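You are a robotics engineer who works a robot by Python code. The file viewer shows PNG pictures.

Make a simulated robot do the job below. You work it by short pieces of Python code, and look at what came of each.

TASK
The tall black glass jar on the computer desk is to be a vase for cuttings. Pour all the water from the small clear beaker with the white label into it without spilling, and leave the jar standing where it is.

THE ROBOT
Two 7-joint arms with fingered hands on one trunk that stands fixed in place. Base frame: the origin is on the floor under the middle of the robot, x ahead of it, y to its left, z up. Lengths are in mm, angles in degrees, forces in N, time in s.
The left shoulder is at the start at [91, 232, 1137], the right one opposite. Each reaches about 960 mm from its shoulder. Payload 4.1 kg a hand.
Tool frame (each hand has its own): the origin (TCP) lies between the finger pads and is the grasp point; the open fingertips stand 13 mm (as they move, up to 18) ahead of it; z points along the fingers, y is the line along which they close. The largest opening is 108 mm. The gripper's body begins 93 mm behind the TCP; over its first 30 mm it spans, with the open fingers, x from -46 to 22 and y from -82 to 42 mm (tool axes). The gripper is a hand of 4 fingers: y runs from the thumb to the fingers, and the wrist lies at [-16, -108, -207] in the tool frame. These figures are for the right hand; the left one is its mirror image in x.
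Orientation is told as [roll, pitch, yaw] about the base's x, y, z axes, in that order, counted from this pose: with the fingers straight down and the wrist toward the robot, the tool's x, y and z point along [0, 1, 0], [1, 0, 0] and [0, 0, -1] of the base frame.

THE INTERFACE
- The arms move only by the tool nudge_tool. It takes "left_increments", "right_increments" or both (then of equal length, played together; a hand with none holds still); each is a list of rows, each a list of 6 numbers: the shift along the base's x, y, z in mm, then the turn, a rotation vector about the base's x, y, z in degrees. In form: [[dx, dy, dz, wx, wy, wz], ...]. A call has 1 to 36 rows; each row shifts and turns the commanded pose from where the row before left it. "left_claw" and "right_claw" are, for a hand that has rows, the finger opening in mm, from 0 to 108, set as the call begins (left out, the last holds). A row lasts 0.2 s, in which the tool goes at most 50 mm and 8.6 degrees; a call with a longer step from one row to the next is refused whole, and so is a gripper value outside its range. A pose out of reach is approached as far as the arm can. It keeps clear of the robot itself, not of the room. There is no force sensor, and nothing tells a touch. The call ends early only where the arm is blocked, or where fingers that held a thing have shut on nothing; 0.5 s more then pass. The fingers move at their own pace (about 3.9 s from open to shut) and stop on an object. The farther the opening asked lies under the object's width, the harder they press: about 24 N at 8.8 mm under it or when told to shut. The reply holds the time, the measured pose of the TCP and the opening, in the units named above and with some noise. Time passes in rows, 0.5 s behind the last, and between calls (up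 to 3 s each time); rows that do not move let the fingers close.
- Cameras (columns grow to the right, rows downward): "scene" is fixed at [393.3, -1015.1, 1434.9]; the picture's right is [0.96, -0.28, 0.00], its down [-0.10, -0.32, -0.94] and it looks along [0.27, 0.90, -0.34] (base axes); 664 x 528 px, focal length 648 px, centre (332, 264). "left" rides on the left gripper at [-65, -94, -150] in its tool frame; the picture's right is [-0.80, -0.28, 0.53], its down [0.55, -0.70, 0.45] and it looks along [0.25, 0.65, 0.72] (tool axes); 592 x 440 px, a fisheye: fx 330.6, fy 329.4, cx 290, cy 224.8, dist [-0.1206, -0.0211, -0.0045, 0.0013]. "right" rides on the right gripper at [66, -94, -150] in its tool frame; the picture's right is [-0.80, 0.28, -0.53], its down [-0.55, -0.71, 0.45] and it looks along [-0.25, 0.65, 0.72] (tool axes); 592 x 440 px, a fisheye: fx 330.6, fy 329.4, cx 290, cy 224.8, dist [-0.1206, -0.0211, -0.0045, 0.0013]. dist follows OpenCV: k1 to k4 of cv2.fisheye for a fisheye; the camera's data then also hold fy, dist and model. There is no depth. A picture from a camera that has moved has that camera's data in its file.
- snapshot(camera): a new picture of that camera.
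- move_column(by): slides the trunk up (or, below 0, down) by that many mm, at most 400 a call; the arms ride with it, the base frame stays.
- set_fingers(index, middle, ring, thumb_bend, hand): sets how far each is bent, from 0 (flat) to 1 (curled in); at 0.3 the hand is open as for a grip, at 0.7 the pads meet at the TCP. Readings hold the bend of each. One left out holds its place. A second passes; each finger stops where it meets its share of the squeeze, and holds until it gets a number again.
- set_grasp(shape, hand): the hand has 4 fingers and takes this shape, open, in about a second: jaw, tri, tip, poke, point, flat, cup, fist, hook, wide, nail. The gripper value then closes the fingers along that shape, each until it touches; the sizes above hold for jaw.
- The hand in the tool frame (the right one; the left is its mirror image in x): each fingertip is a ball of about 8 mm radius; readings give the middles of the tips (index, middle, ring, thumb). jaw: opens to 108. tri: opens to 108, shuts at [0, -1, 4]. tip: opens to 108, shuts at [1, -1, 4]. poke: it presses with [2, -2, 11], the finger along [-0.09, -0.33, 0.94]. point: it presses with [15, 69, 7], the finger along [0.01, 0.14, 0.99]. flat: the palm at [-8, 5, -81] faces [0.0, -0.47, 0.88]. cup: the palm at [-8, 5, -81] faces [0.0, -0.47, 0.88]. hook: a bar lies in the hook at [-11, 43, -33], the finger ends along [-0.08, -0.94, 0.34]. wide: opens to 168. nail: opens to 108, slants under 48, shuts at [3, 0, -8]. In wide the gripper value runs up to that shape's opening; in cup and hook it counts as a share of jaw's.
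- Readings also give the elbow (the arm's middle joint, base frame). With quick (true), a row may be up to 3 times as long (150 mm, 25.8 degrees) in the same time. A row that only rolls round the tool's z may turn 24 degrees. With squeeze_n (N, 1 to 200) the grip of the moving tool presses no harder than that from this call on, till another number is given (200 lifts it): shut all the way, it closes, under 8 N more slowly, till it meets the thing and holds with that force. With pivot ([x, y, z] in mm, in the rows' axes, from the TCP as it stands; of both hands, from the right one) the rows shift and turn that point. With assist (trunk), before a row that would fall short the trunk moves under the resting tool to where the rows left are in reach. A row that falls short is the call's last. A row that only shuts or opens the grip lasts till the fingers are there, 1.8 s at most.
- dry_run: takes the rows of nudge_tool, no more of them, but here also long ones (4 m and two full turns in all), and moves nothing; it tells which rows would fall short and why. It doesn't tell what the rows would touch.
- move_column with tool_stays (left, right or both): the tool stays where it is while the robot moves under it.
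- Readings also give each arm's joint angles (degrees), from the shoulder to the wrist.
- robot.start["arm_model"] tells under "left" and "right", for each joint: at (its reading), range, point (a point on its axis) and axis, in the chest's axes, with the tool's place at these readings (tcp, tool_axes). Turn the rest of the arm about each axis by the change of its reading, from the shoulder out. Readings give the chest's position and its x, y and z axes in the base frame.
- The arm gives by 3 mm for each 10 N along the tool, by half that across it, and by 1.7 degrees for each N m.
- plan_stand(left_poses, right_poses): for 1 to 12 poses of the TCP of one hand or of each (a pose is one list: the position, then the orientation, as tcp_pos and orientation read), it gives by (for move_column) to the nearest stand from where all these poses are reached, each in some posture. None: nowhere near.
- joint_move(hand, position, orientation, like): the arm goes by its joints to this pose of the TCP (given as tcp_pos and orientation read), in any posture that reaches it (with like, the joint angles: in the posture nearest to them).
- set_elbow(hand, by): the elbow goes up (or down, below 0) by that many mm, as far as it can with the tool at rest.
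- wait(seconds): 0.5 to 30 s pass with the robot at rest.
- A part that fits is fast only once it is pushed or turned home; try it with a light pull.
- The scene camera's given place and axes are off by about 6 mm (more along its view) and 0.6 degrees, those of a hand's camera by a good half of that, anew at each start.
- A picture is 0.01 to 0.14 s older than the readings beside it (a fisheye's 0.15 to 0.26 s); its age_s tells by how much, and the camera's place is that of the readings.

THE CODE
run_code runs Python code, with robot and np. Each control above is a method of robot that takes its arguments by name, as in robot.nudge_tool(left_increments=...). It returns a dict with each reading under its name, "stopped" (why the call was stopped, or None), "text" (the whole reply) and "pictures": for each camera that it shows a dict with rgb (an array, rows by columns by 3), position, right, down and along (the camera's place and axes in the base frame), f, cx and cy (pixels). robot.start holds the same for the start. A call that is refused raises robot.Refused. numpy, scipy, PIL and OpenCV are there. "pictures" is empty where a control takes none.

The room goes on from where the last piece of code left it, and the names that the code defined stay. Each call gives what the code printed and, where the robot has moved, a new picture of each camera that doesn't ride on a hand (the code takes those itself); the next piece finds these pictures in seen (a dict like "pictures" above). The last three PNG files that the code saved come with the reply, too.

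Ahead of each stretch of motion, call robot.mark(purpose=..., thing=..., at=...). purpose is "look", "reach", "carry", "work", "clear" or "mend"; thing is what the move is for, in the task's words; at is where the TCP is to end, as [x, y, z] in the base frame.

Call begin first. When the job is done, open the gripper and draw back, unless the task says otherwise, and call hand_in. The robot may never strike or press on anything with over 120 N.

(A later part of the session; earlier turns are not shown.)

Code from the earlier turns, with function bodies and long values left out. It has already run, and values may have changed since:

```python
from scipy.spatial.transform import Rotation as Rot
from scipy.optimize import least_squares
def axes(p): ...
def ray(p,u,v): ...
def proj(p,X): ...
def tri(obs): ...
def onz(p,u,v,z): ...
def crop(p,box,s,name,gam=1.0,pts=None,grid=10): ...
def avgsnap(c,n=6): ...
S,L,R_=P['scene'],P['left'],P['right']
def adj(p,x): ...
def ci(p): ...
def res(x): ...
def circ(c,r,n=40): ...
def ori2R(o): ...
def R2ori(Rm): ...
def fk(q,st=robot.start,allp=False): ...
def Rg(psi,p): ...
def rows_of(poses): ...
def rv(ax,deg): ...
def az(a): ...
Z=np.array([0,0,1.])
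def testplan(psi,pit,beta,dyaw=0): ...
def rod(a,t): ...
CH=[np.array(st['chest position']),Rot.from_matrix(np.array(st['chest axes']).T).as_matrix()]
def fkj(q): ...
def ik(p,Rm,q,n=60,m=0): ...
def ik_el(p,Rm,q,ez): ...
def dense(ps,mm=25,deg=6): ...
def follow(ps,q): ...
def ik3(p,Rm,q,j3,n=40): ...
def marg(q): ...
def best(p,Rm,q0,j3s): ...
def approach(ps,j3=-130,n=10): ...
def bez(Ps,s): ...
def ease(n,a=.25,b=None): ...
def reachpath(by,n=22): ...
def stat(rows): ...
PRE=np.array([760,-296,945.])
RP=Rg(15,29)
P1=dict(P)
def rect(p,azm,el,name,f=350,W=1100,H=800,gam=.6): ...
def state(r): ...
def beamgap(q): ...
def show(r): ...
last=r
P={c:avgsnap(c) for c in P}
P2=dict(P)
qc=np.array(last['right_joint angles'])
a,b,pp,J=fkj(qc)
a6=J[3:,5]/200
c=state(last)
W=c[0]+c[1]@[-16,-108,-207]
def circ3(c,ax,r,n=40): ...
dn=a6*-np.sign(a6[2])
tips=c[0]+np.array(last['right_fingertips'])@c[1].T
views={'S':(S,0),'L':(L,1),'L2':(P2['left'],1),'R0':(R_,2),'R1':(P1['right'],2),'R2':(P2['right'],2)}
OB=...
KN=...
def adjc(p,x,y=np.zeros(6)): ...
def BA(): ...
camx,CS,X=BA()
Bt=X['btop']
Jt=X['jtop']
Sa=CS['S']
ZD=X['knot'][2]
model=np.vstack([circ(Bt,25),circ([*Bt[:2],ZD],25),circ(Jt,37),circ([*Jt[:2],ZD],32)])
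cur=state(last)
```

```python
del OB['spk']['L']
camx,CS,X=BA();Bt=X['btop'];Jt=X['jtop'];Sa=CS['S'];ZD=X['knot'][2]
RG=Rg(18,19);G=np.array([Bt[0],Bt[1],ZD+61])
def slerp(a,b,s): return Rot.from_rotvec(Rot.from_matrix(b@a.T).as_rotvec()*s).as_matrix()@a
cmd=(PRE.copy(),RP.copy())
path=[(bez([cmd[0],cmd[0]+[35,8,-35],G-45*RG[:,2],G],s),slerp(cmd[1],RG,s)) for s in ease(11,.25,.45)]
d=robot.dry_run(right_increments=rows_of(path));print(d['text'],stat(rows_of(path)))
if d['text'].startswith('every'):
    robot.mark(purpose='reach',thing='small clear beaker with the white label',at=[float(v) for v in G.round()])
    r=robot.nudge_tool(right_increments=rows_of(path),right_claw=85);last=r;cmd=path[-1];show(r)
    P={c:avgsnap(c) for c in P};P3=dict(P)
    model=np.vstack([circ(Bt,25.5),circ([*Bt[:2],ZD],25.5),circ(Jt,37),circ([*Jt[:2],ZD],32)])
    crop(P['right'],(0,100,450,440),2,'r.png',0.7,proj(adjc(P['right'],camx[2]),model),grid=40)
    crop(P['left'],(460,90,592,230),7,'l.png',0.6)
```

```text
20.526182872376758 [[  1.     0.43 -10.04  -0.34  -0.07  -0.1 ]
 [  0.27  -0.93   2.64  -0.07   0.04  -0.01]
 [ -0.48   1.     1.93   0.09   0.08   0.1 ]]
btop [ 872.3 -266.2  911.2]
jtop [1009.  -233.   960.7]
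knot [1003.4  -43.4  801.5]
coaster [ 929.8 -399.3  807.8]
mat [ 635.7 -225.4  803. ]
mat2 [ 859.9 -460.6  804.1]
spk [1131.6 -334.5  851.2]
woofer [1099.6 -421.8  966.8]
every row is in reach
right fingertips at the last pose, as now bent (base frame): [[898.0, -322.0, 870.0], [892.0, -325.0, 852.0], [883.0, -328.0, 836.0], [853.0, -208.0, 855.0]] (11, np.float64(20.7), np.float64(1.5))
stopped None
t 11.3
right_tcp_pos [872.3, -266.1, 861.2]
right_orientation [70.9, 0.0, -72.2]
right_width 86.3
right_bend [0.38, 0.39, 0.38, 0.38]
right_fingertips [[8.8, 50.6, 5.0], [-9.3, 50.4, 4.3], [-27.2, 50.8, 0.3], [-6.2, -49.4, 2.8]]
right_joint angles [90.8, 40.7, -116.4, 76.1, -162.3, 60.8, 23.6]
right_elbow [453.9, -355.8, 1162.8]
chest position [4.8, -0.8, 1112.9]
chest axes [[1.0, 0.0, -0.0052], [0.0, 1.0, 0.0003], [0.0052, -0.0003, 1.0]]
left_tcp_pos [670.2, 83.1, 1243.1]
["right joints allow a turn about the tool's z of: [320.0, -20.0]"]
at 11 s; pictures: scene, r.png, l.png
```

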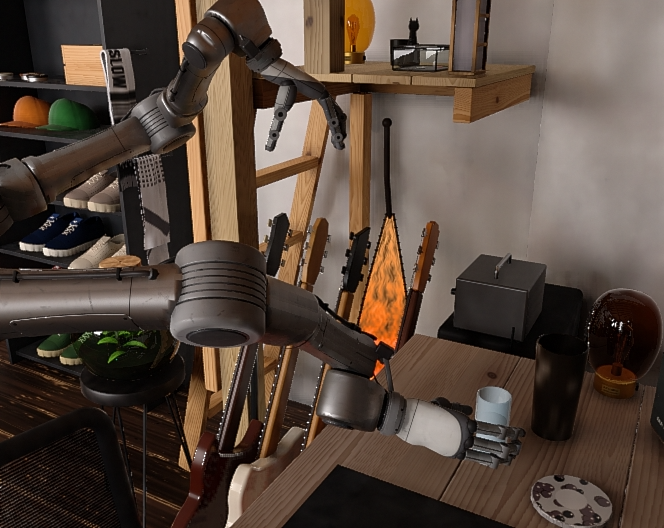

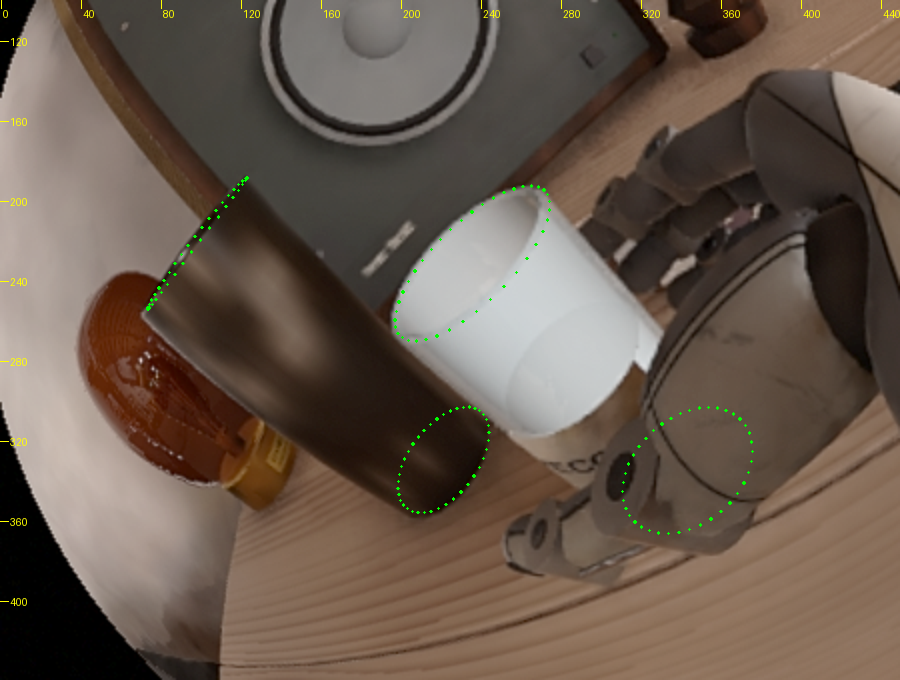

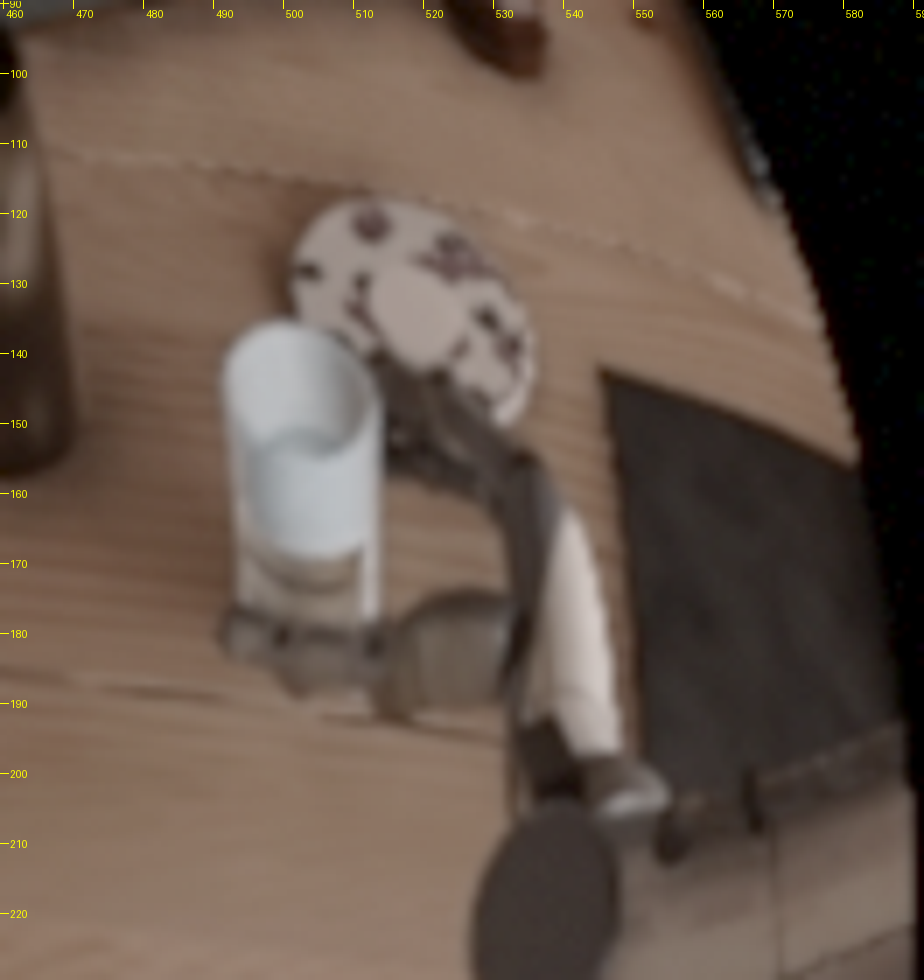

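```python
r=robot.nudge_tool(right_increments=[[0]*6],right_claw=0,squeeze_n=16);last=r;show(r)
P={c:avgsnap(c) for c in P};P4=dict(P)
tips=state(r)[0]+np.array(r['right_fingertips'])@state(r)[1].T
crop(P['right'],(50,150,400,400),3,'r.png',0.8,proj(adjc(P['right'],camx[2]),np.vstack([model,tips])),grid=20)
crop(P['left'],(460,90,592,230),7,'l.png',0.6)
crop(P['scene'],(420,320,605,480),6,'a.png',0.6,proj(Sa,model))
```

```text
stopped None
t 14.2
right_tcp_pos [872.7, -265.4, 861.6]
right_orientation [70.9, 0.0, -72.3]
right_width 43.4
right_bend [0.54, 0.54, 0.55, 0.55]
right_fingertips [[9.2, 29.1, 4.4], [-9.6, 29.0, 4.5], [-27.7, 28.2, -0.3], [-2.0, -29.9, 2.9]]
right_joint angles [90.8, 40.7, -116.4, 76.1, -162.3, 60.8, 23.6]
right_elbow [453.9, -355.8, 1162.8]
chest position [6.5, -0.4, 1112.8]
chest axes [[1.0, 0.0, -0.0053], [0.0, 1.0, 0.0004], [0.0053, -0.0004, 1.0]]
left_tcp_pos [670.3, 83.0, 1243.1]
["right joints allow a turn about the tool's z of: [320.0, -20.0]"]
at 14 s; pictures: scene, r.png, l.png, a.png
```

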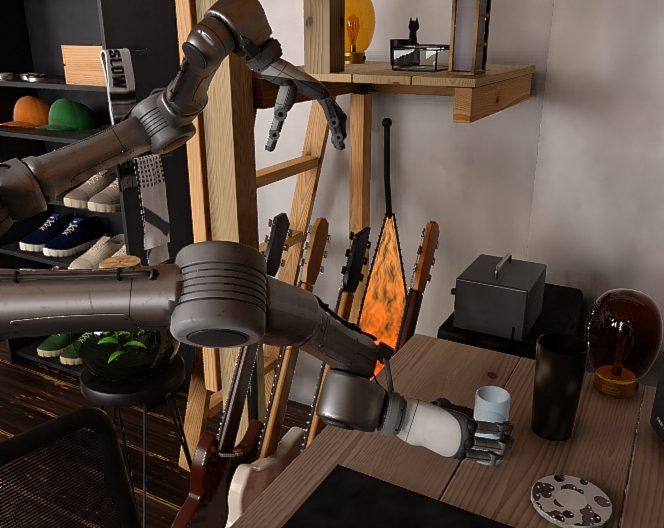

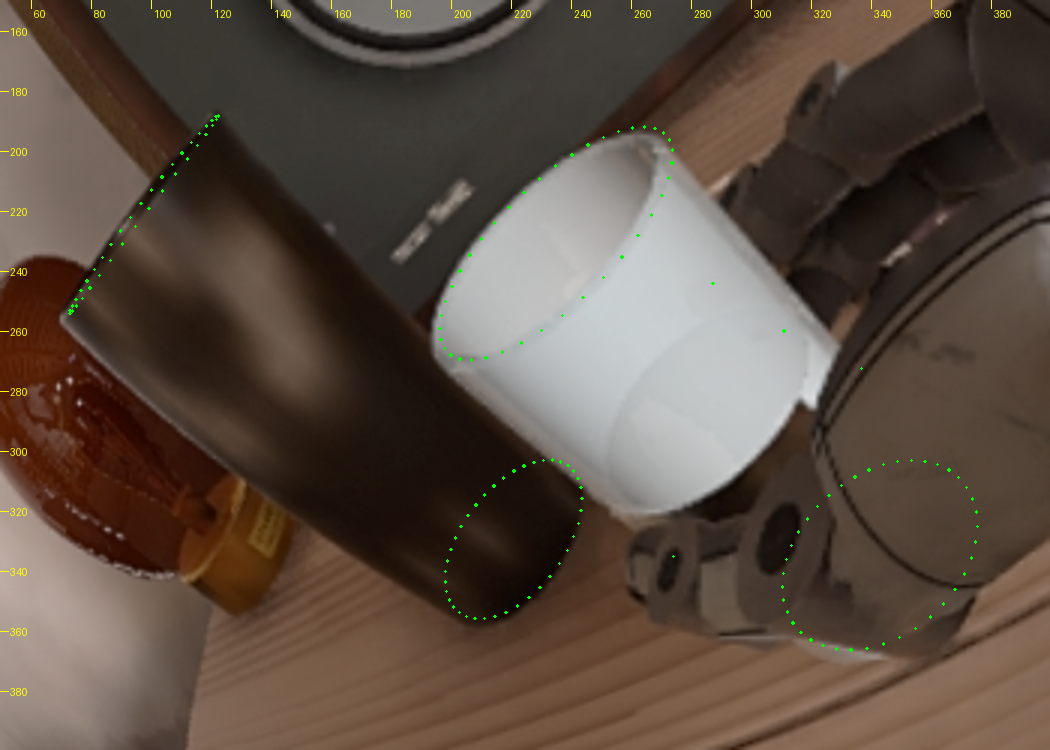

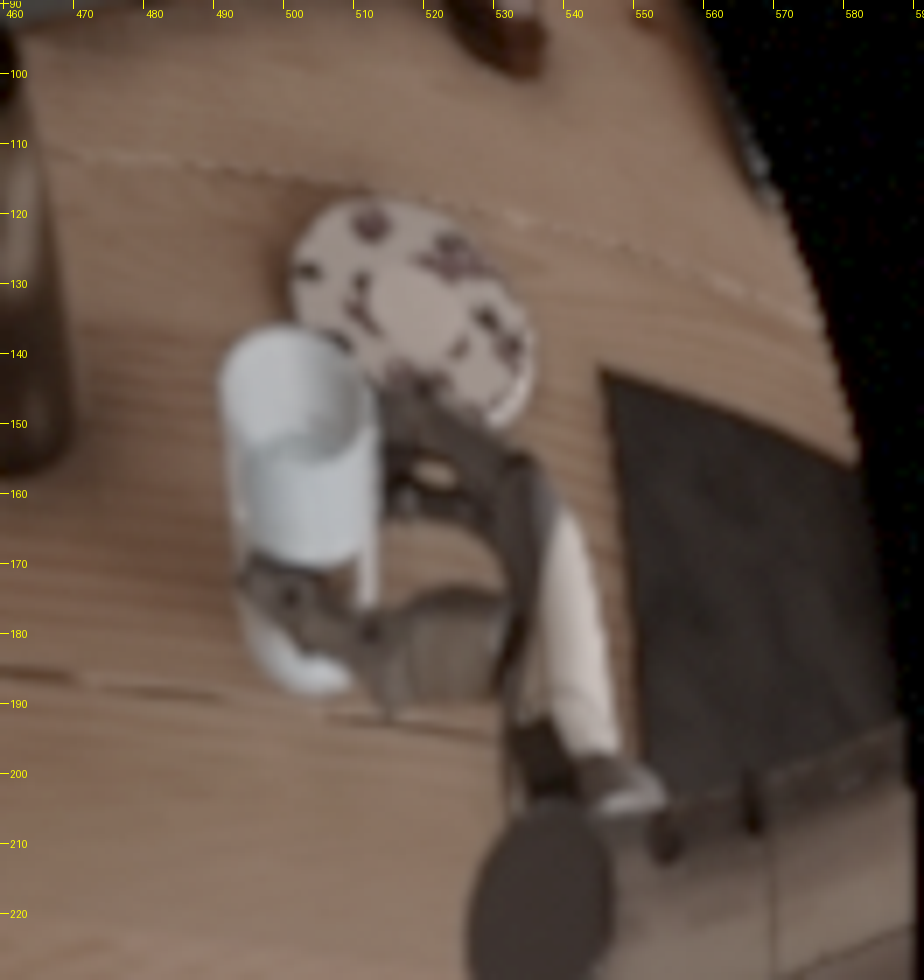

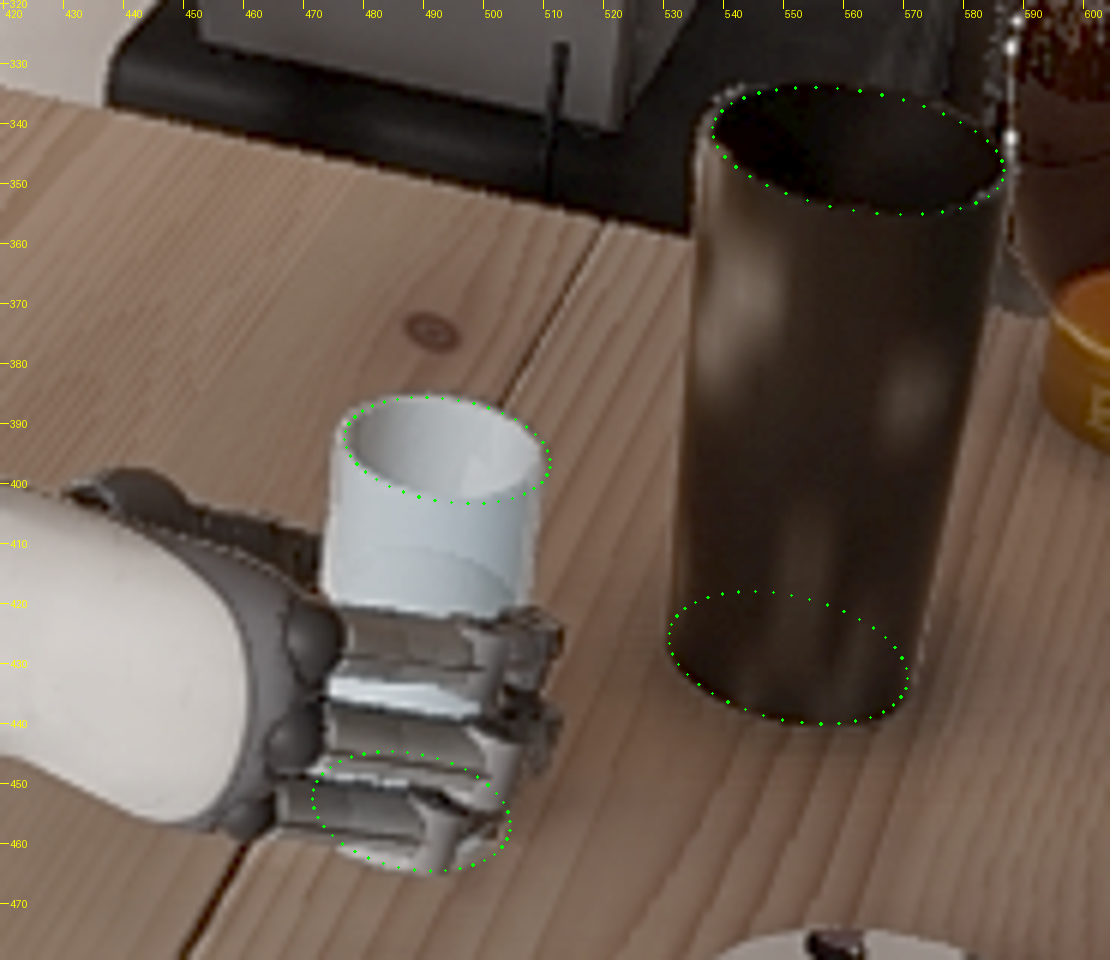

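```python
from scipy.interpolate import PchipInterpolator as PI
B0=Bt+[-1.3,1,0];gp=state(last)
rimT=gp[1].T@(B0-gp[0]);axT=gp[1].T@Z
BETA,DYAW=50,14
def beakerT(): return np.vstack([circ3(rimT-axT*h,axT,25.5,36) for h in np.linspace(0,110,45)])
def jargap(pts): return np.hypot(np.maximum(0,np.linalg.norm(pts[:,:2]-Jt[:2],axis=1)-40),np.maximum(0,pts[:,2]-Jt[2]))
handT=np.array([[-2,-30,3,9],[-4,-42,-15,13],[-6,-55,-40,17],[-5,-58,-65,22],[-5,-58,-90,26],[66,-94,-150,30],[9,29,4,9],[12,50,-20,12]])
def gaps(p,Rm): return jargap(p+beakerT()@Rm.T).min().round(),(jargap(p+handT[:,:3]@Rm.T)-handT[:,3]).min().round()
dP=az(18+BETA+DYAW);axP=np.cross(Z,dP)
keys_=np.array([[35,-34,48],[48,-22,33],[58,-16,24],[72,-15,17],[86,-13,13],[100,-10,13],[118,-8,14]])
fl=PI(keys_[:,0],keys_[:,1:])
def pourpose(th):
    lipT=rimT+25*RG.T@az(18+BETA)
    Rm=rv(axP,th)@rv(Z,DYAW)@RG;o,h=fl(th)
    return Jt+o*dP+h*Z-Rm@lipT,Rm
def sm(x): x=np.clip(x,0,1);return x*x*(3-2*x)
E35=pourpose(35)
def carrypose(s): return bez([G,G+[0,0,75],E35[0]+[-95,-22,0],E35[0]],s),rv(axP,35*np.clip((s-.3)/.7,0,1)**1.7)@rv(Z,DYAW*sm((s-.1)/.9))@RG
path=[carrypose(s) for s in ease(20,.3,.35)]
for p,Rm in path[::2]:print(p.round(),gaps(p,Rm))
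pr=[pourpose(t) for t in [45,55,65,75,85,95,105,118]]
for p,Rm in pr:print(p.round(),gaps(p,Rm),(p+handT[:,:3]@Rm.T)[:,0].max().round())
print(stat(rows_of(path)),robot.dry_run(right_increments=rows_of(path+pr))['text'])
Q,E=follow(dense(path+pr),np.array(last['right_joint angles']));print(Q[::4].round(),Q[-1].round(),E.max())
```

```text
[ 872. -266.  863.] (np.float64(77.0), np.float64(86.0))
[ 872. -266.  868.] (np.float64(77.0), np.float64(86.0))
[ 873. -268.  884.] (np.float64(76.0), np.float64(86.0))
[ 877. -275.  908.] (np.float64(74.0), np.float64(85.0))
[ 887. -287.  933.] (np.float64(69.0), np.float64(82.0))
[ 902. -300.  953.] (np.float64(62.0), np.float64(75.0))
[ 924. -312.  968.] (np.float64(52.0), np.float64(61.0))
[ 952. -318.  977.] (np.float64(41.0), np.float64(45.0))
[ 976. -319.  981.] (np.float64(31.0), np.float64(30.0))
[ 993. -316.  982.] (np.float64(24.0), np.float64(21.0))
[ 999. -315.  982.] (np.float64(22.0), np.float64(18.0))
[1000. -309.  979.] (np.float64(14.0), np.float64(14.0)) 1023.0
[1001. -304.  979.] (np.float64(8.0), np.float64(13.0)) 1024.0
[1001. -303.  982.] (np.float64(7.0), np.float64(16.0)) 1024.0
[1001. -301.  987.] (np.float64(8.0), np.float64(18.0)) 1025.0
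[1002. -297.  994.] (np.float64(10.0), np.float64(20.0)) 1026.0
[1003. -291. 1002.] (np.float64(12.0), np.float64(22.0)) 1027.0
[1004. -284. 1010.] (np.float64(13.0), np.float64(26.0)) 1029.0
[1005. -273. 1020.] (np.float64(14.0), np.float64(32.0)) 1031.0
(20, np.float64(15.1), np.float64(4.6)) every row is in reach
right fingertips at the last pose, as now bent (base frame): [[1031.0, -261.0, 1032.0], [1024.0, -275.0, 1043.0], [1015.0, -285.0, 1056.0], [985.0, -285.0, 1000.0]]
[[  90.   40. -116.   75. -163.   60.   23.]
 [  92.   42. -116.   76. -161.   59.   22.]
 [  97.   46. -117.   77. -160.   53.   18.]
 [ 100.   46. -122.   67. -158.   39.    6.]
 [ 100.   36. -132.   45. -143.   25.  -16.]
 [  97.   31. -136.   31. -127.   19.  -35.]
 [  98.   26. -141.   29. -126.   25.  -49.]
 [  98.   22. -145.   27. -127.   30.  -64.]
 [  98.   18. -147.   24. -129.   34.  -80.]
 [  96.   14. -147.   19. -133.   36.  -95.]] [  96.   14. -147.   18. -134.   37.  -99.] 0.047386739756506945
at 14 s; pictures: scene
```

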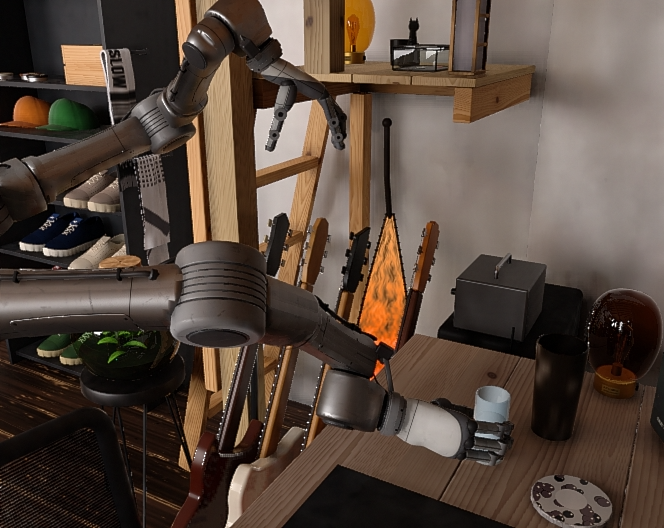

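```python
BETA,DYAW=53,12
dP=az(18+BETA+DYAW);axP=np.cross(Z,dP);E35=pourpose(35)
path=[carrypose(s) for s in ease(22,.3,.4)];pr=[pourpose(t) for t in [45,55,65,75,85,95,105,118]]
d=robot.dry_run(right_increments=rows_of(path+pr));print(d['text'],[gaps(*p) for p in path[-2:]+pr])
if d['text'].startswith('every'):
    robot.mark(purpose='carry',thing='small clear beaker with the white label',at=[float(v) for v in E35[0].round()])
    r=robot.nudge_tool(right_increments=rows_of(path));last=r;cmd=path[-1];show(r);print(cmd[0],R2ori(cmd[1]))
def look():
    global P
    P={c:avgsnap(c) for c in P};p,Rm=state(last)
    m=np.vstack([circ3(p+Rm@rimT,Rm@axT,25.5),circ3(p+Rm@(rimT-110*axT),Rm@axT,25.5),circ(Jt,37),Jt])
    crop(P['right'],(60,130,400,440),3,'r.png',0.7,proj(adjc(P['right'],camx[2]),m),grid=20)
    crop(P['left'],(400,30,530,160),7,'l.png',0.6,proj(adjc(P['left'],camx[1]),m))
    crop(P['scene'],(490,270,650,450),6,'a.png',0.6,proj(Sa,m))
look();P5=dict(P)
```

```text
every row is in reach
right fingertips at the last pose, as now bent (base frame): [[1030.0, -260.0, 1033.0], [1024.0, -274.0, 1045.0], [1014.0, -284.0, 1056.0], [988.0, -286.0, 999.0]] [(np.float64(22.0), np.float64(17.0)), (np.float64(22.0), np.float64(17.0)), (np.float64(14.0), np.float64(14.0)), (np.float64(8.0), np.float64(12.0)), (np.float64(7.0), np.float64(15.0)), (np.float64(8.0), np.float64(18.0)), (np.float64(10.0), np.float64(19.0)), (np.float64(13.0), np.float64(21.0)), (np.float64(13.0), np.float64(24.0)), (np.float64(14.0), np.float64(30.0))]
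stopped None
t 19.9
right_tcp_pos [1000.3, -313.6, 981.0]
right_orientation [48.3, -27.2, -54.2]
right_width 43.0
right_bend [0.55, 0.55, 0.55, 0.55]
right_fingertips [[8.7, 28.6, 3.9], [-10.2, 29.5, 2.3], [-27.3, 28.6, -0.2], [-2.3, -30.8, 3.3]]
right_joint angles [97.3, 32.8, -128.4, 35.9, -139.1, 25.5, -29.7]
right_elbow [467.8, -300.0, 1187.8]
chest position [6.9, -0.4, 1112.5]
chest axes [[1.0, 0.0, -0.0056], [0.0, 1.0, 0.0004], [0.0056, -0.0004, 1.0]]
left_tcp_pos [670.3, 83.0, 1243.1]
["right joints allow a turn about the tool's z of: [40.0, -10.0]"]
[1000.64631448 -315.11354837  982.15083936] [ 48.14966534 -27.26318659 -54.38843792]
at 20 s; pictures: scene, r.png, l.png, a.png
```

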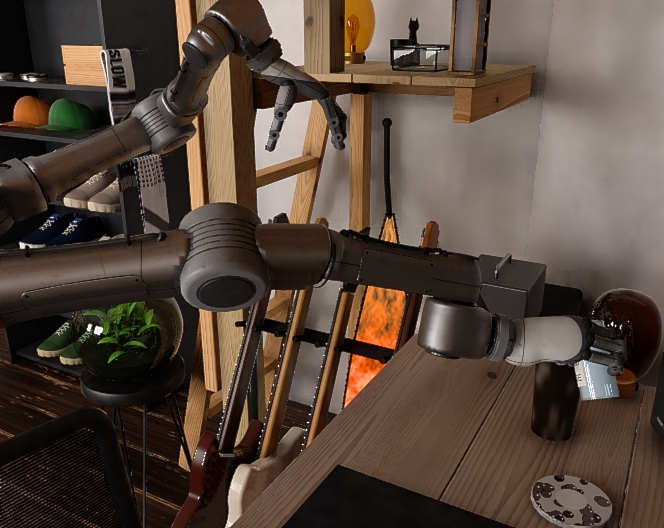

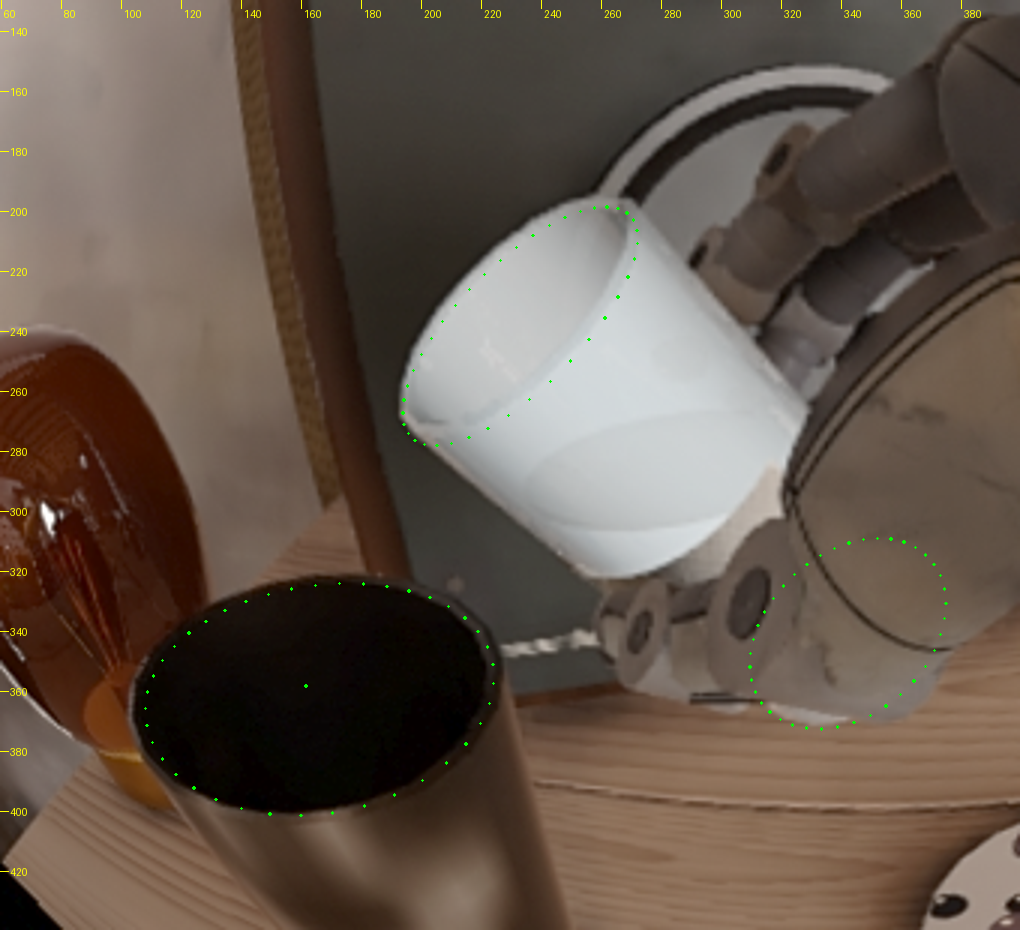

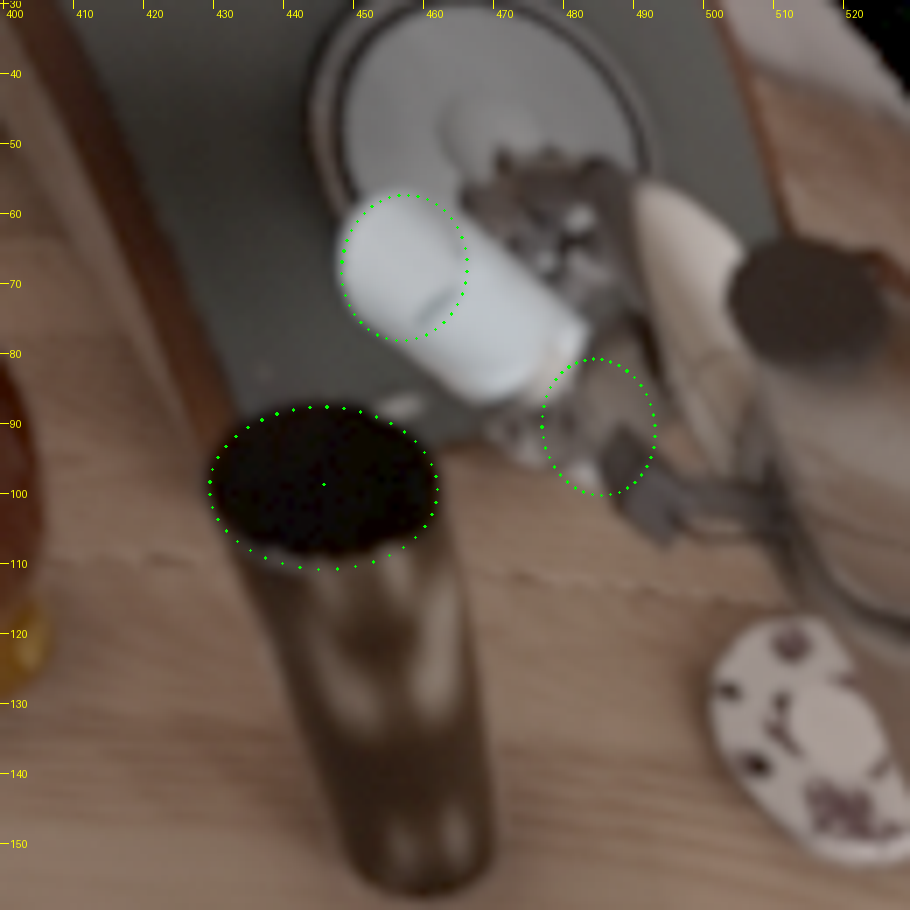

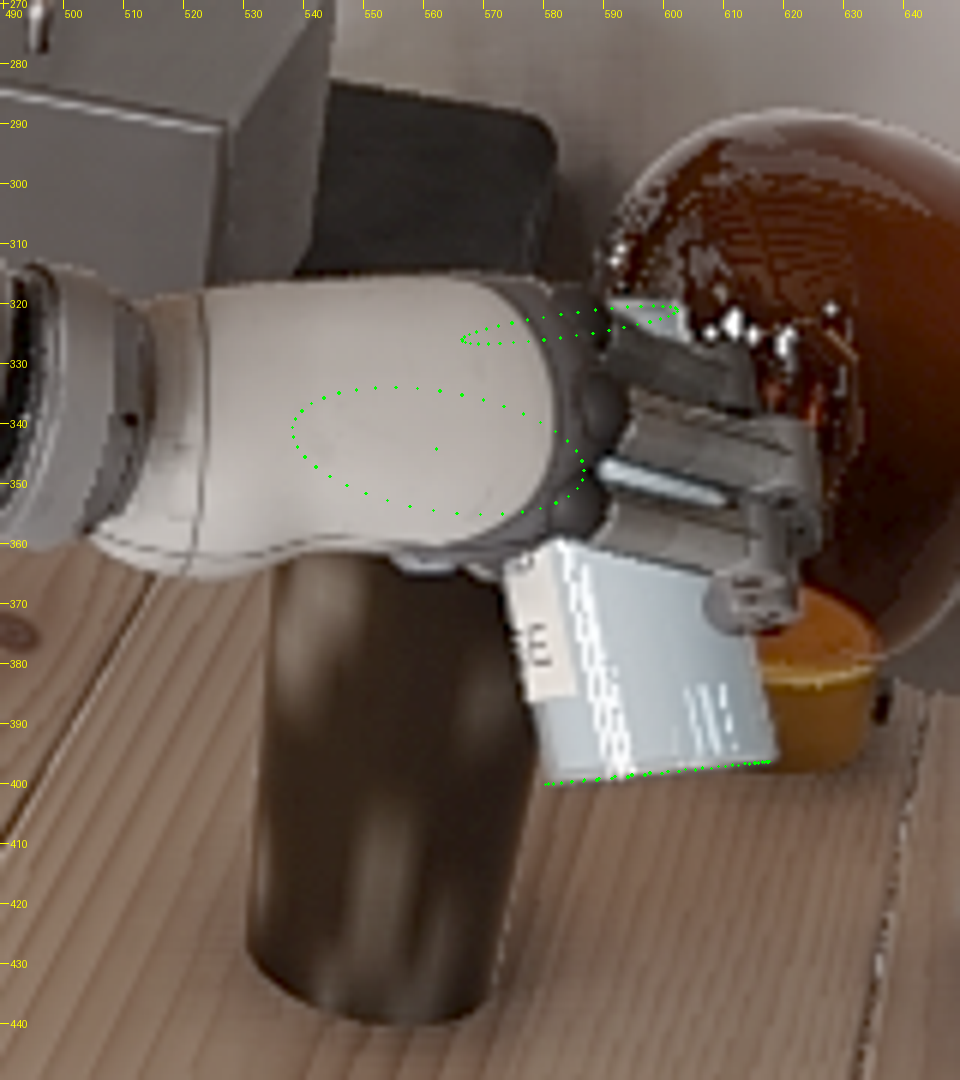

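```python
steps=[1.2,2.4,3.2,3.4,3.4,3.2,2.8,2.2,1.7]+[1.4]*25+[1.2,.8]
ths=35+np.r_[0,np.cumsum(steps)];print(ths[-1])
path=[pourpose(t) for t in ths]
d=robot.dry_run(right_increments=rows_of(path));print(d['text'],stat(rows_of(path)))
if d['text'].startswith('every'):
    robot.mark(purpose='work',thing='water from the small clear beaker into the tall black glass jar',at=[float(v) for v in pourpose(118)[0].round()])
    r=robot.nudge_tool(right_increments=rows_of(path));last=r;cmd=path[-1];TH=ths[-1];show(r);print(cmd[0],R2ori(cmd[1]))
    look();P6=dict(P)
```

```text
95.49999999999997
every row is in reach
right fingertips at the last pose, as now bent (base frame): [[1027.0, -284.0, 1020.0], [1020.0, -300.0, 1027.0], [1011.0, -314.0, 1033.0], [986.0, -294.0, 977.0]] (36, np.float64(2.1), np.float64(3.4))
stopped None
t 28.4
right_tcp_pos [1004.2, -290.4, 1004.1]
right_orientation [-27.7, -52.6, 0.1]
right_width 42.9
right_bend [0.55, 0.55, 0.55, 0.55]
right_fingertips [[8.7, 28.6, 3.9], [-9.8, 29.0, 4.0], [-27.3, 28.6, -0.2], [-2.3, -30.8, 3.3]]
right_joint angles [98.0, 22.1, -134.1, 31.5, -148.9, 40.8, -73.1]
right_elbow [471.7, -228.7, 1171.3]
chest position [6.8, -0.0, 1113.2]
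chest axes [[1.0, 0.0, -0.0056], [0.0, 1.0, 0.0], [0.0056, 0.0, 1.0]]
left_tcp_pos [670.4, 83.5, 1243.0]
["right joints allow a turn about the tool's z of: [10.0, -40.0]"]
[1003.65660951 -290.59666278 1002.86803484] [-28.09015109 -52.65135971   0.24862095]
at 31 s; pictures: scene, r.png, l.png, a.png
```

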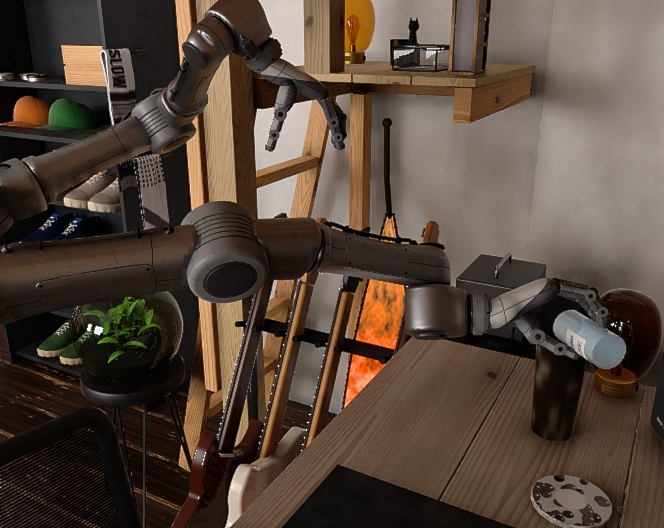

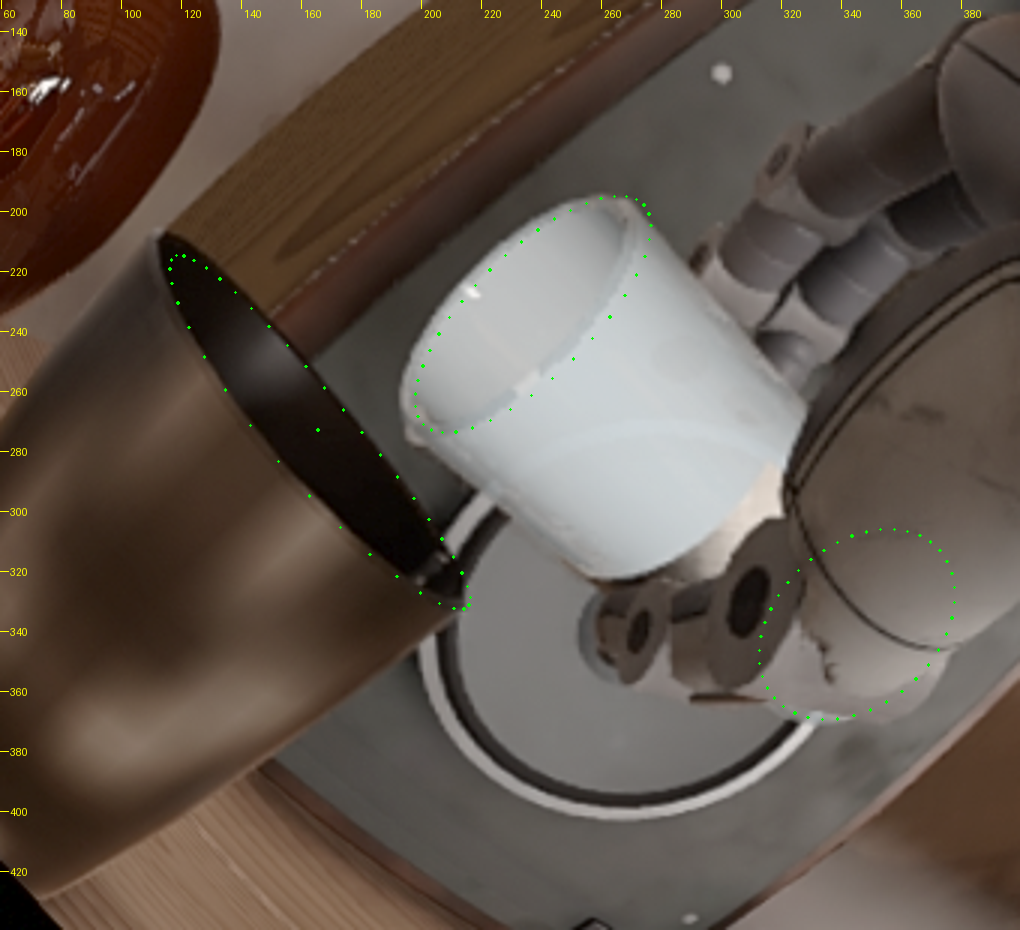

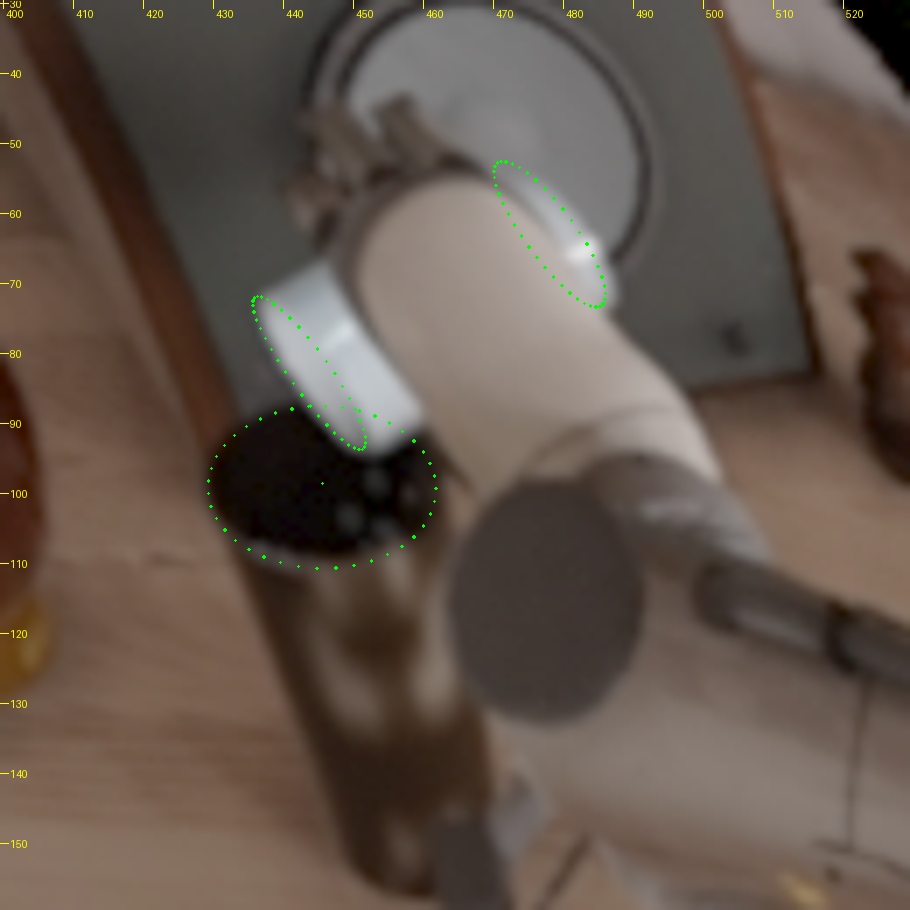

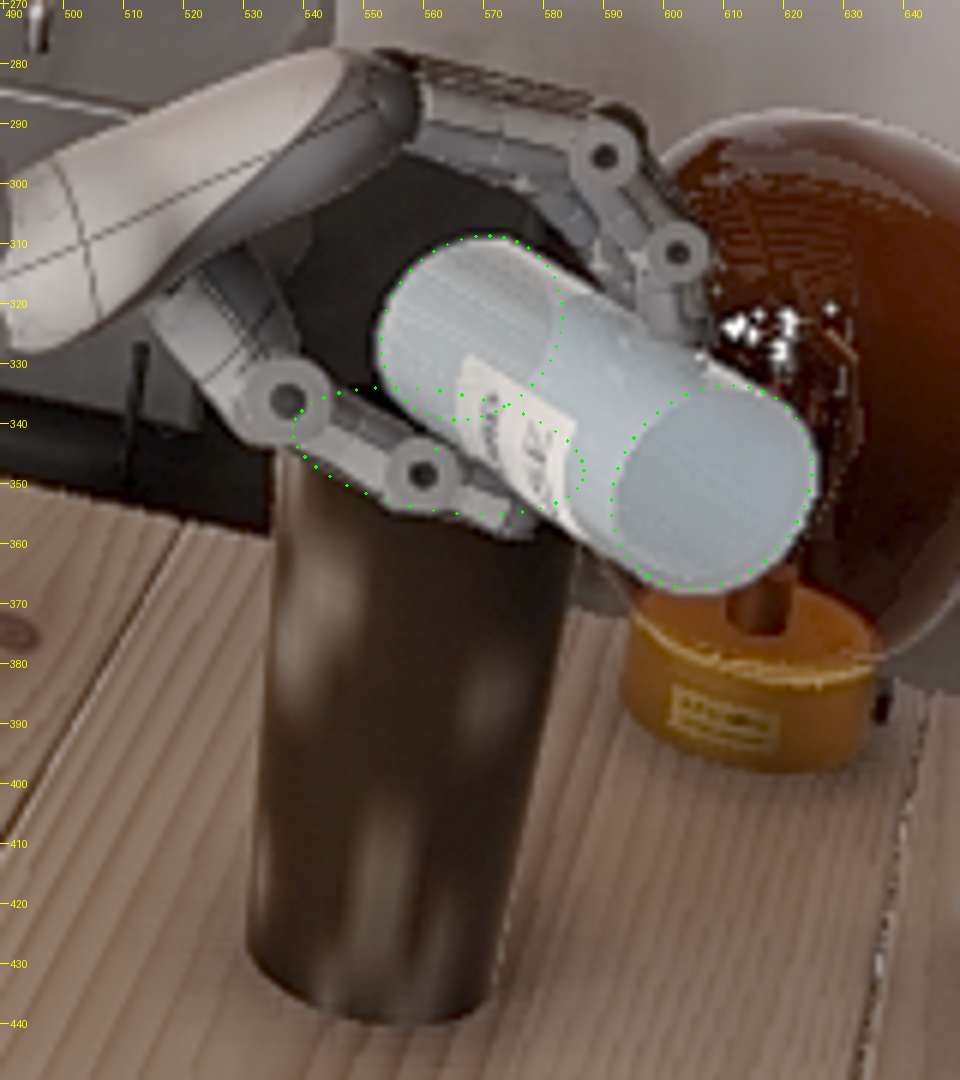

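```python
path=[pourpose(TH+(115-TH)*s) for s in ease(8,.3,.3)]
back=[pourpose(t) for t in [100,85,70,55,45,35]]+[carrypose(s) for s in np.linspace(1,0,9)[1:]]
d=robot.dry_run(right_increments=rows_of(path+back));print(d['text'],stat(rows_of(path)))
if d['text'].startswith('every'):
    r=robot.nudge_tool(right_increments=rows_of(path)+[[0]*6]*7);last=r;cmd=path[-1];TH=115;show(r);print(cmd[0],R2ori(cmd[1]))
    P={c:avgsnap(c,2) for c in P};P7=dict(P)
    crop(P['right'],(60,130,400,440),3,'r.png',0.9,grid=20)
    crop(P['left'],(400,30,530,180),7,'l.png',0.6)
    crop(P['scene'],(470,260,664,480),5,'a.png',0.7)
```

```text
every row is in reach
right fingertips at the last pose, as now bent (base frame): [[888.0, -290.0, 869.0], [882.0, -293.0, 851.0], [873.0, -295.0, 837.0], [865.0, -236.0, 858.0]] (8, np.float64(3.8), np.float64(3.4))
stopped None
t 35.1
right_tcp_pos [1006.1, -274.8, 1017.7]
right_orientation [-56.6, -46.3, 22.0]
right_width 42.9
right_bend [0.55, 0.55, 0.55, 0.55]
right_fingertips [[8.7, 28.6, 3.9], [-9.8, 29.0, 4.0], [-27.3, 28.6, -0.2], [-2.3, -30.8, 3.3]]
right_joint angles [97.8, 17.9, -138.3, 28.5, -150.7, 42.4, -87.1]
right_elbow [475.2, -207.8, 1160.3]
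chest position [6.9, -0.1, 1113.0]
chest axes [[1.0, 0.0, -0.0056], [0.0, 1.0, -0.0002], [0.0056, 0.0002, 1.0]]
left_tcp_pos [668.8, 82.5, 1244.5]
["right joints allow a turn about the tool's z of: [10.0, -30.0]"]
[1005.49885447 -275.59278159 1017.62173517] [-56.76979623 -46.36990895  22.28516308]
at 35 s; pictures: scene, r.png, l.png, a.png
```

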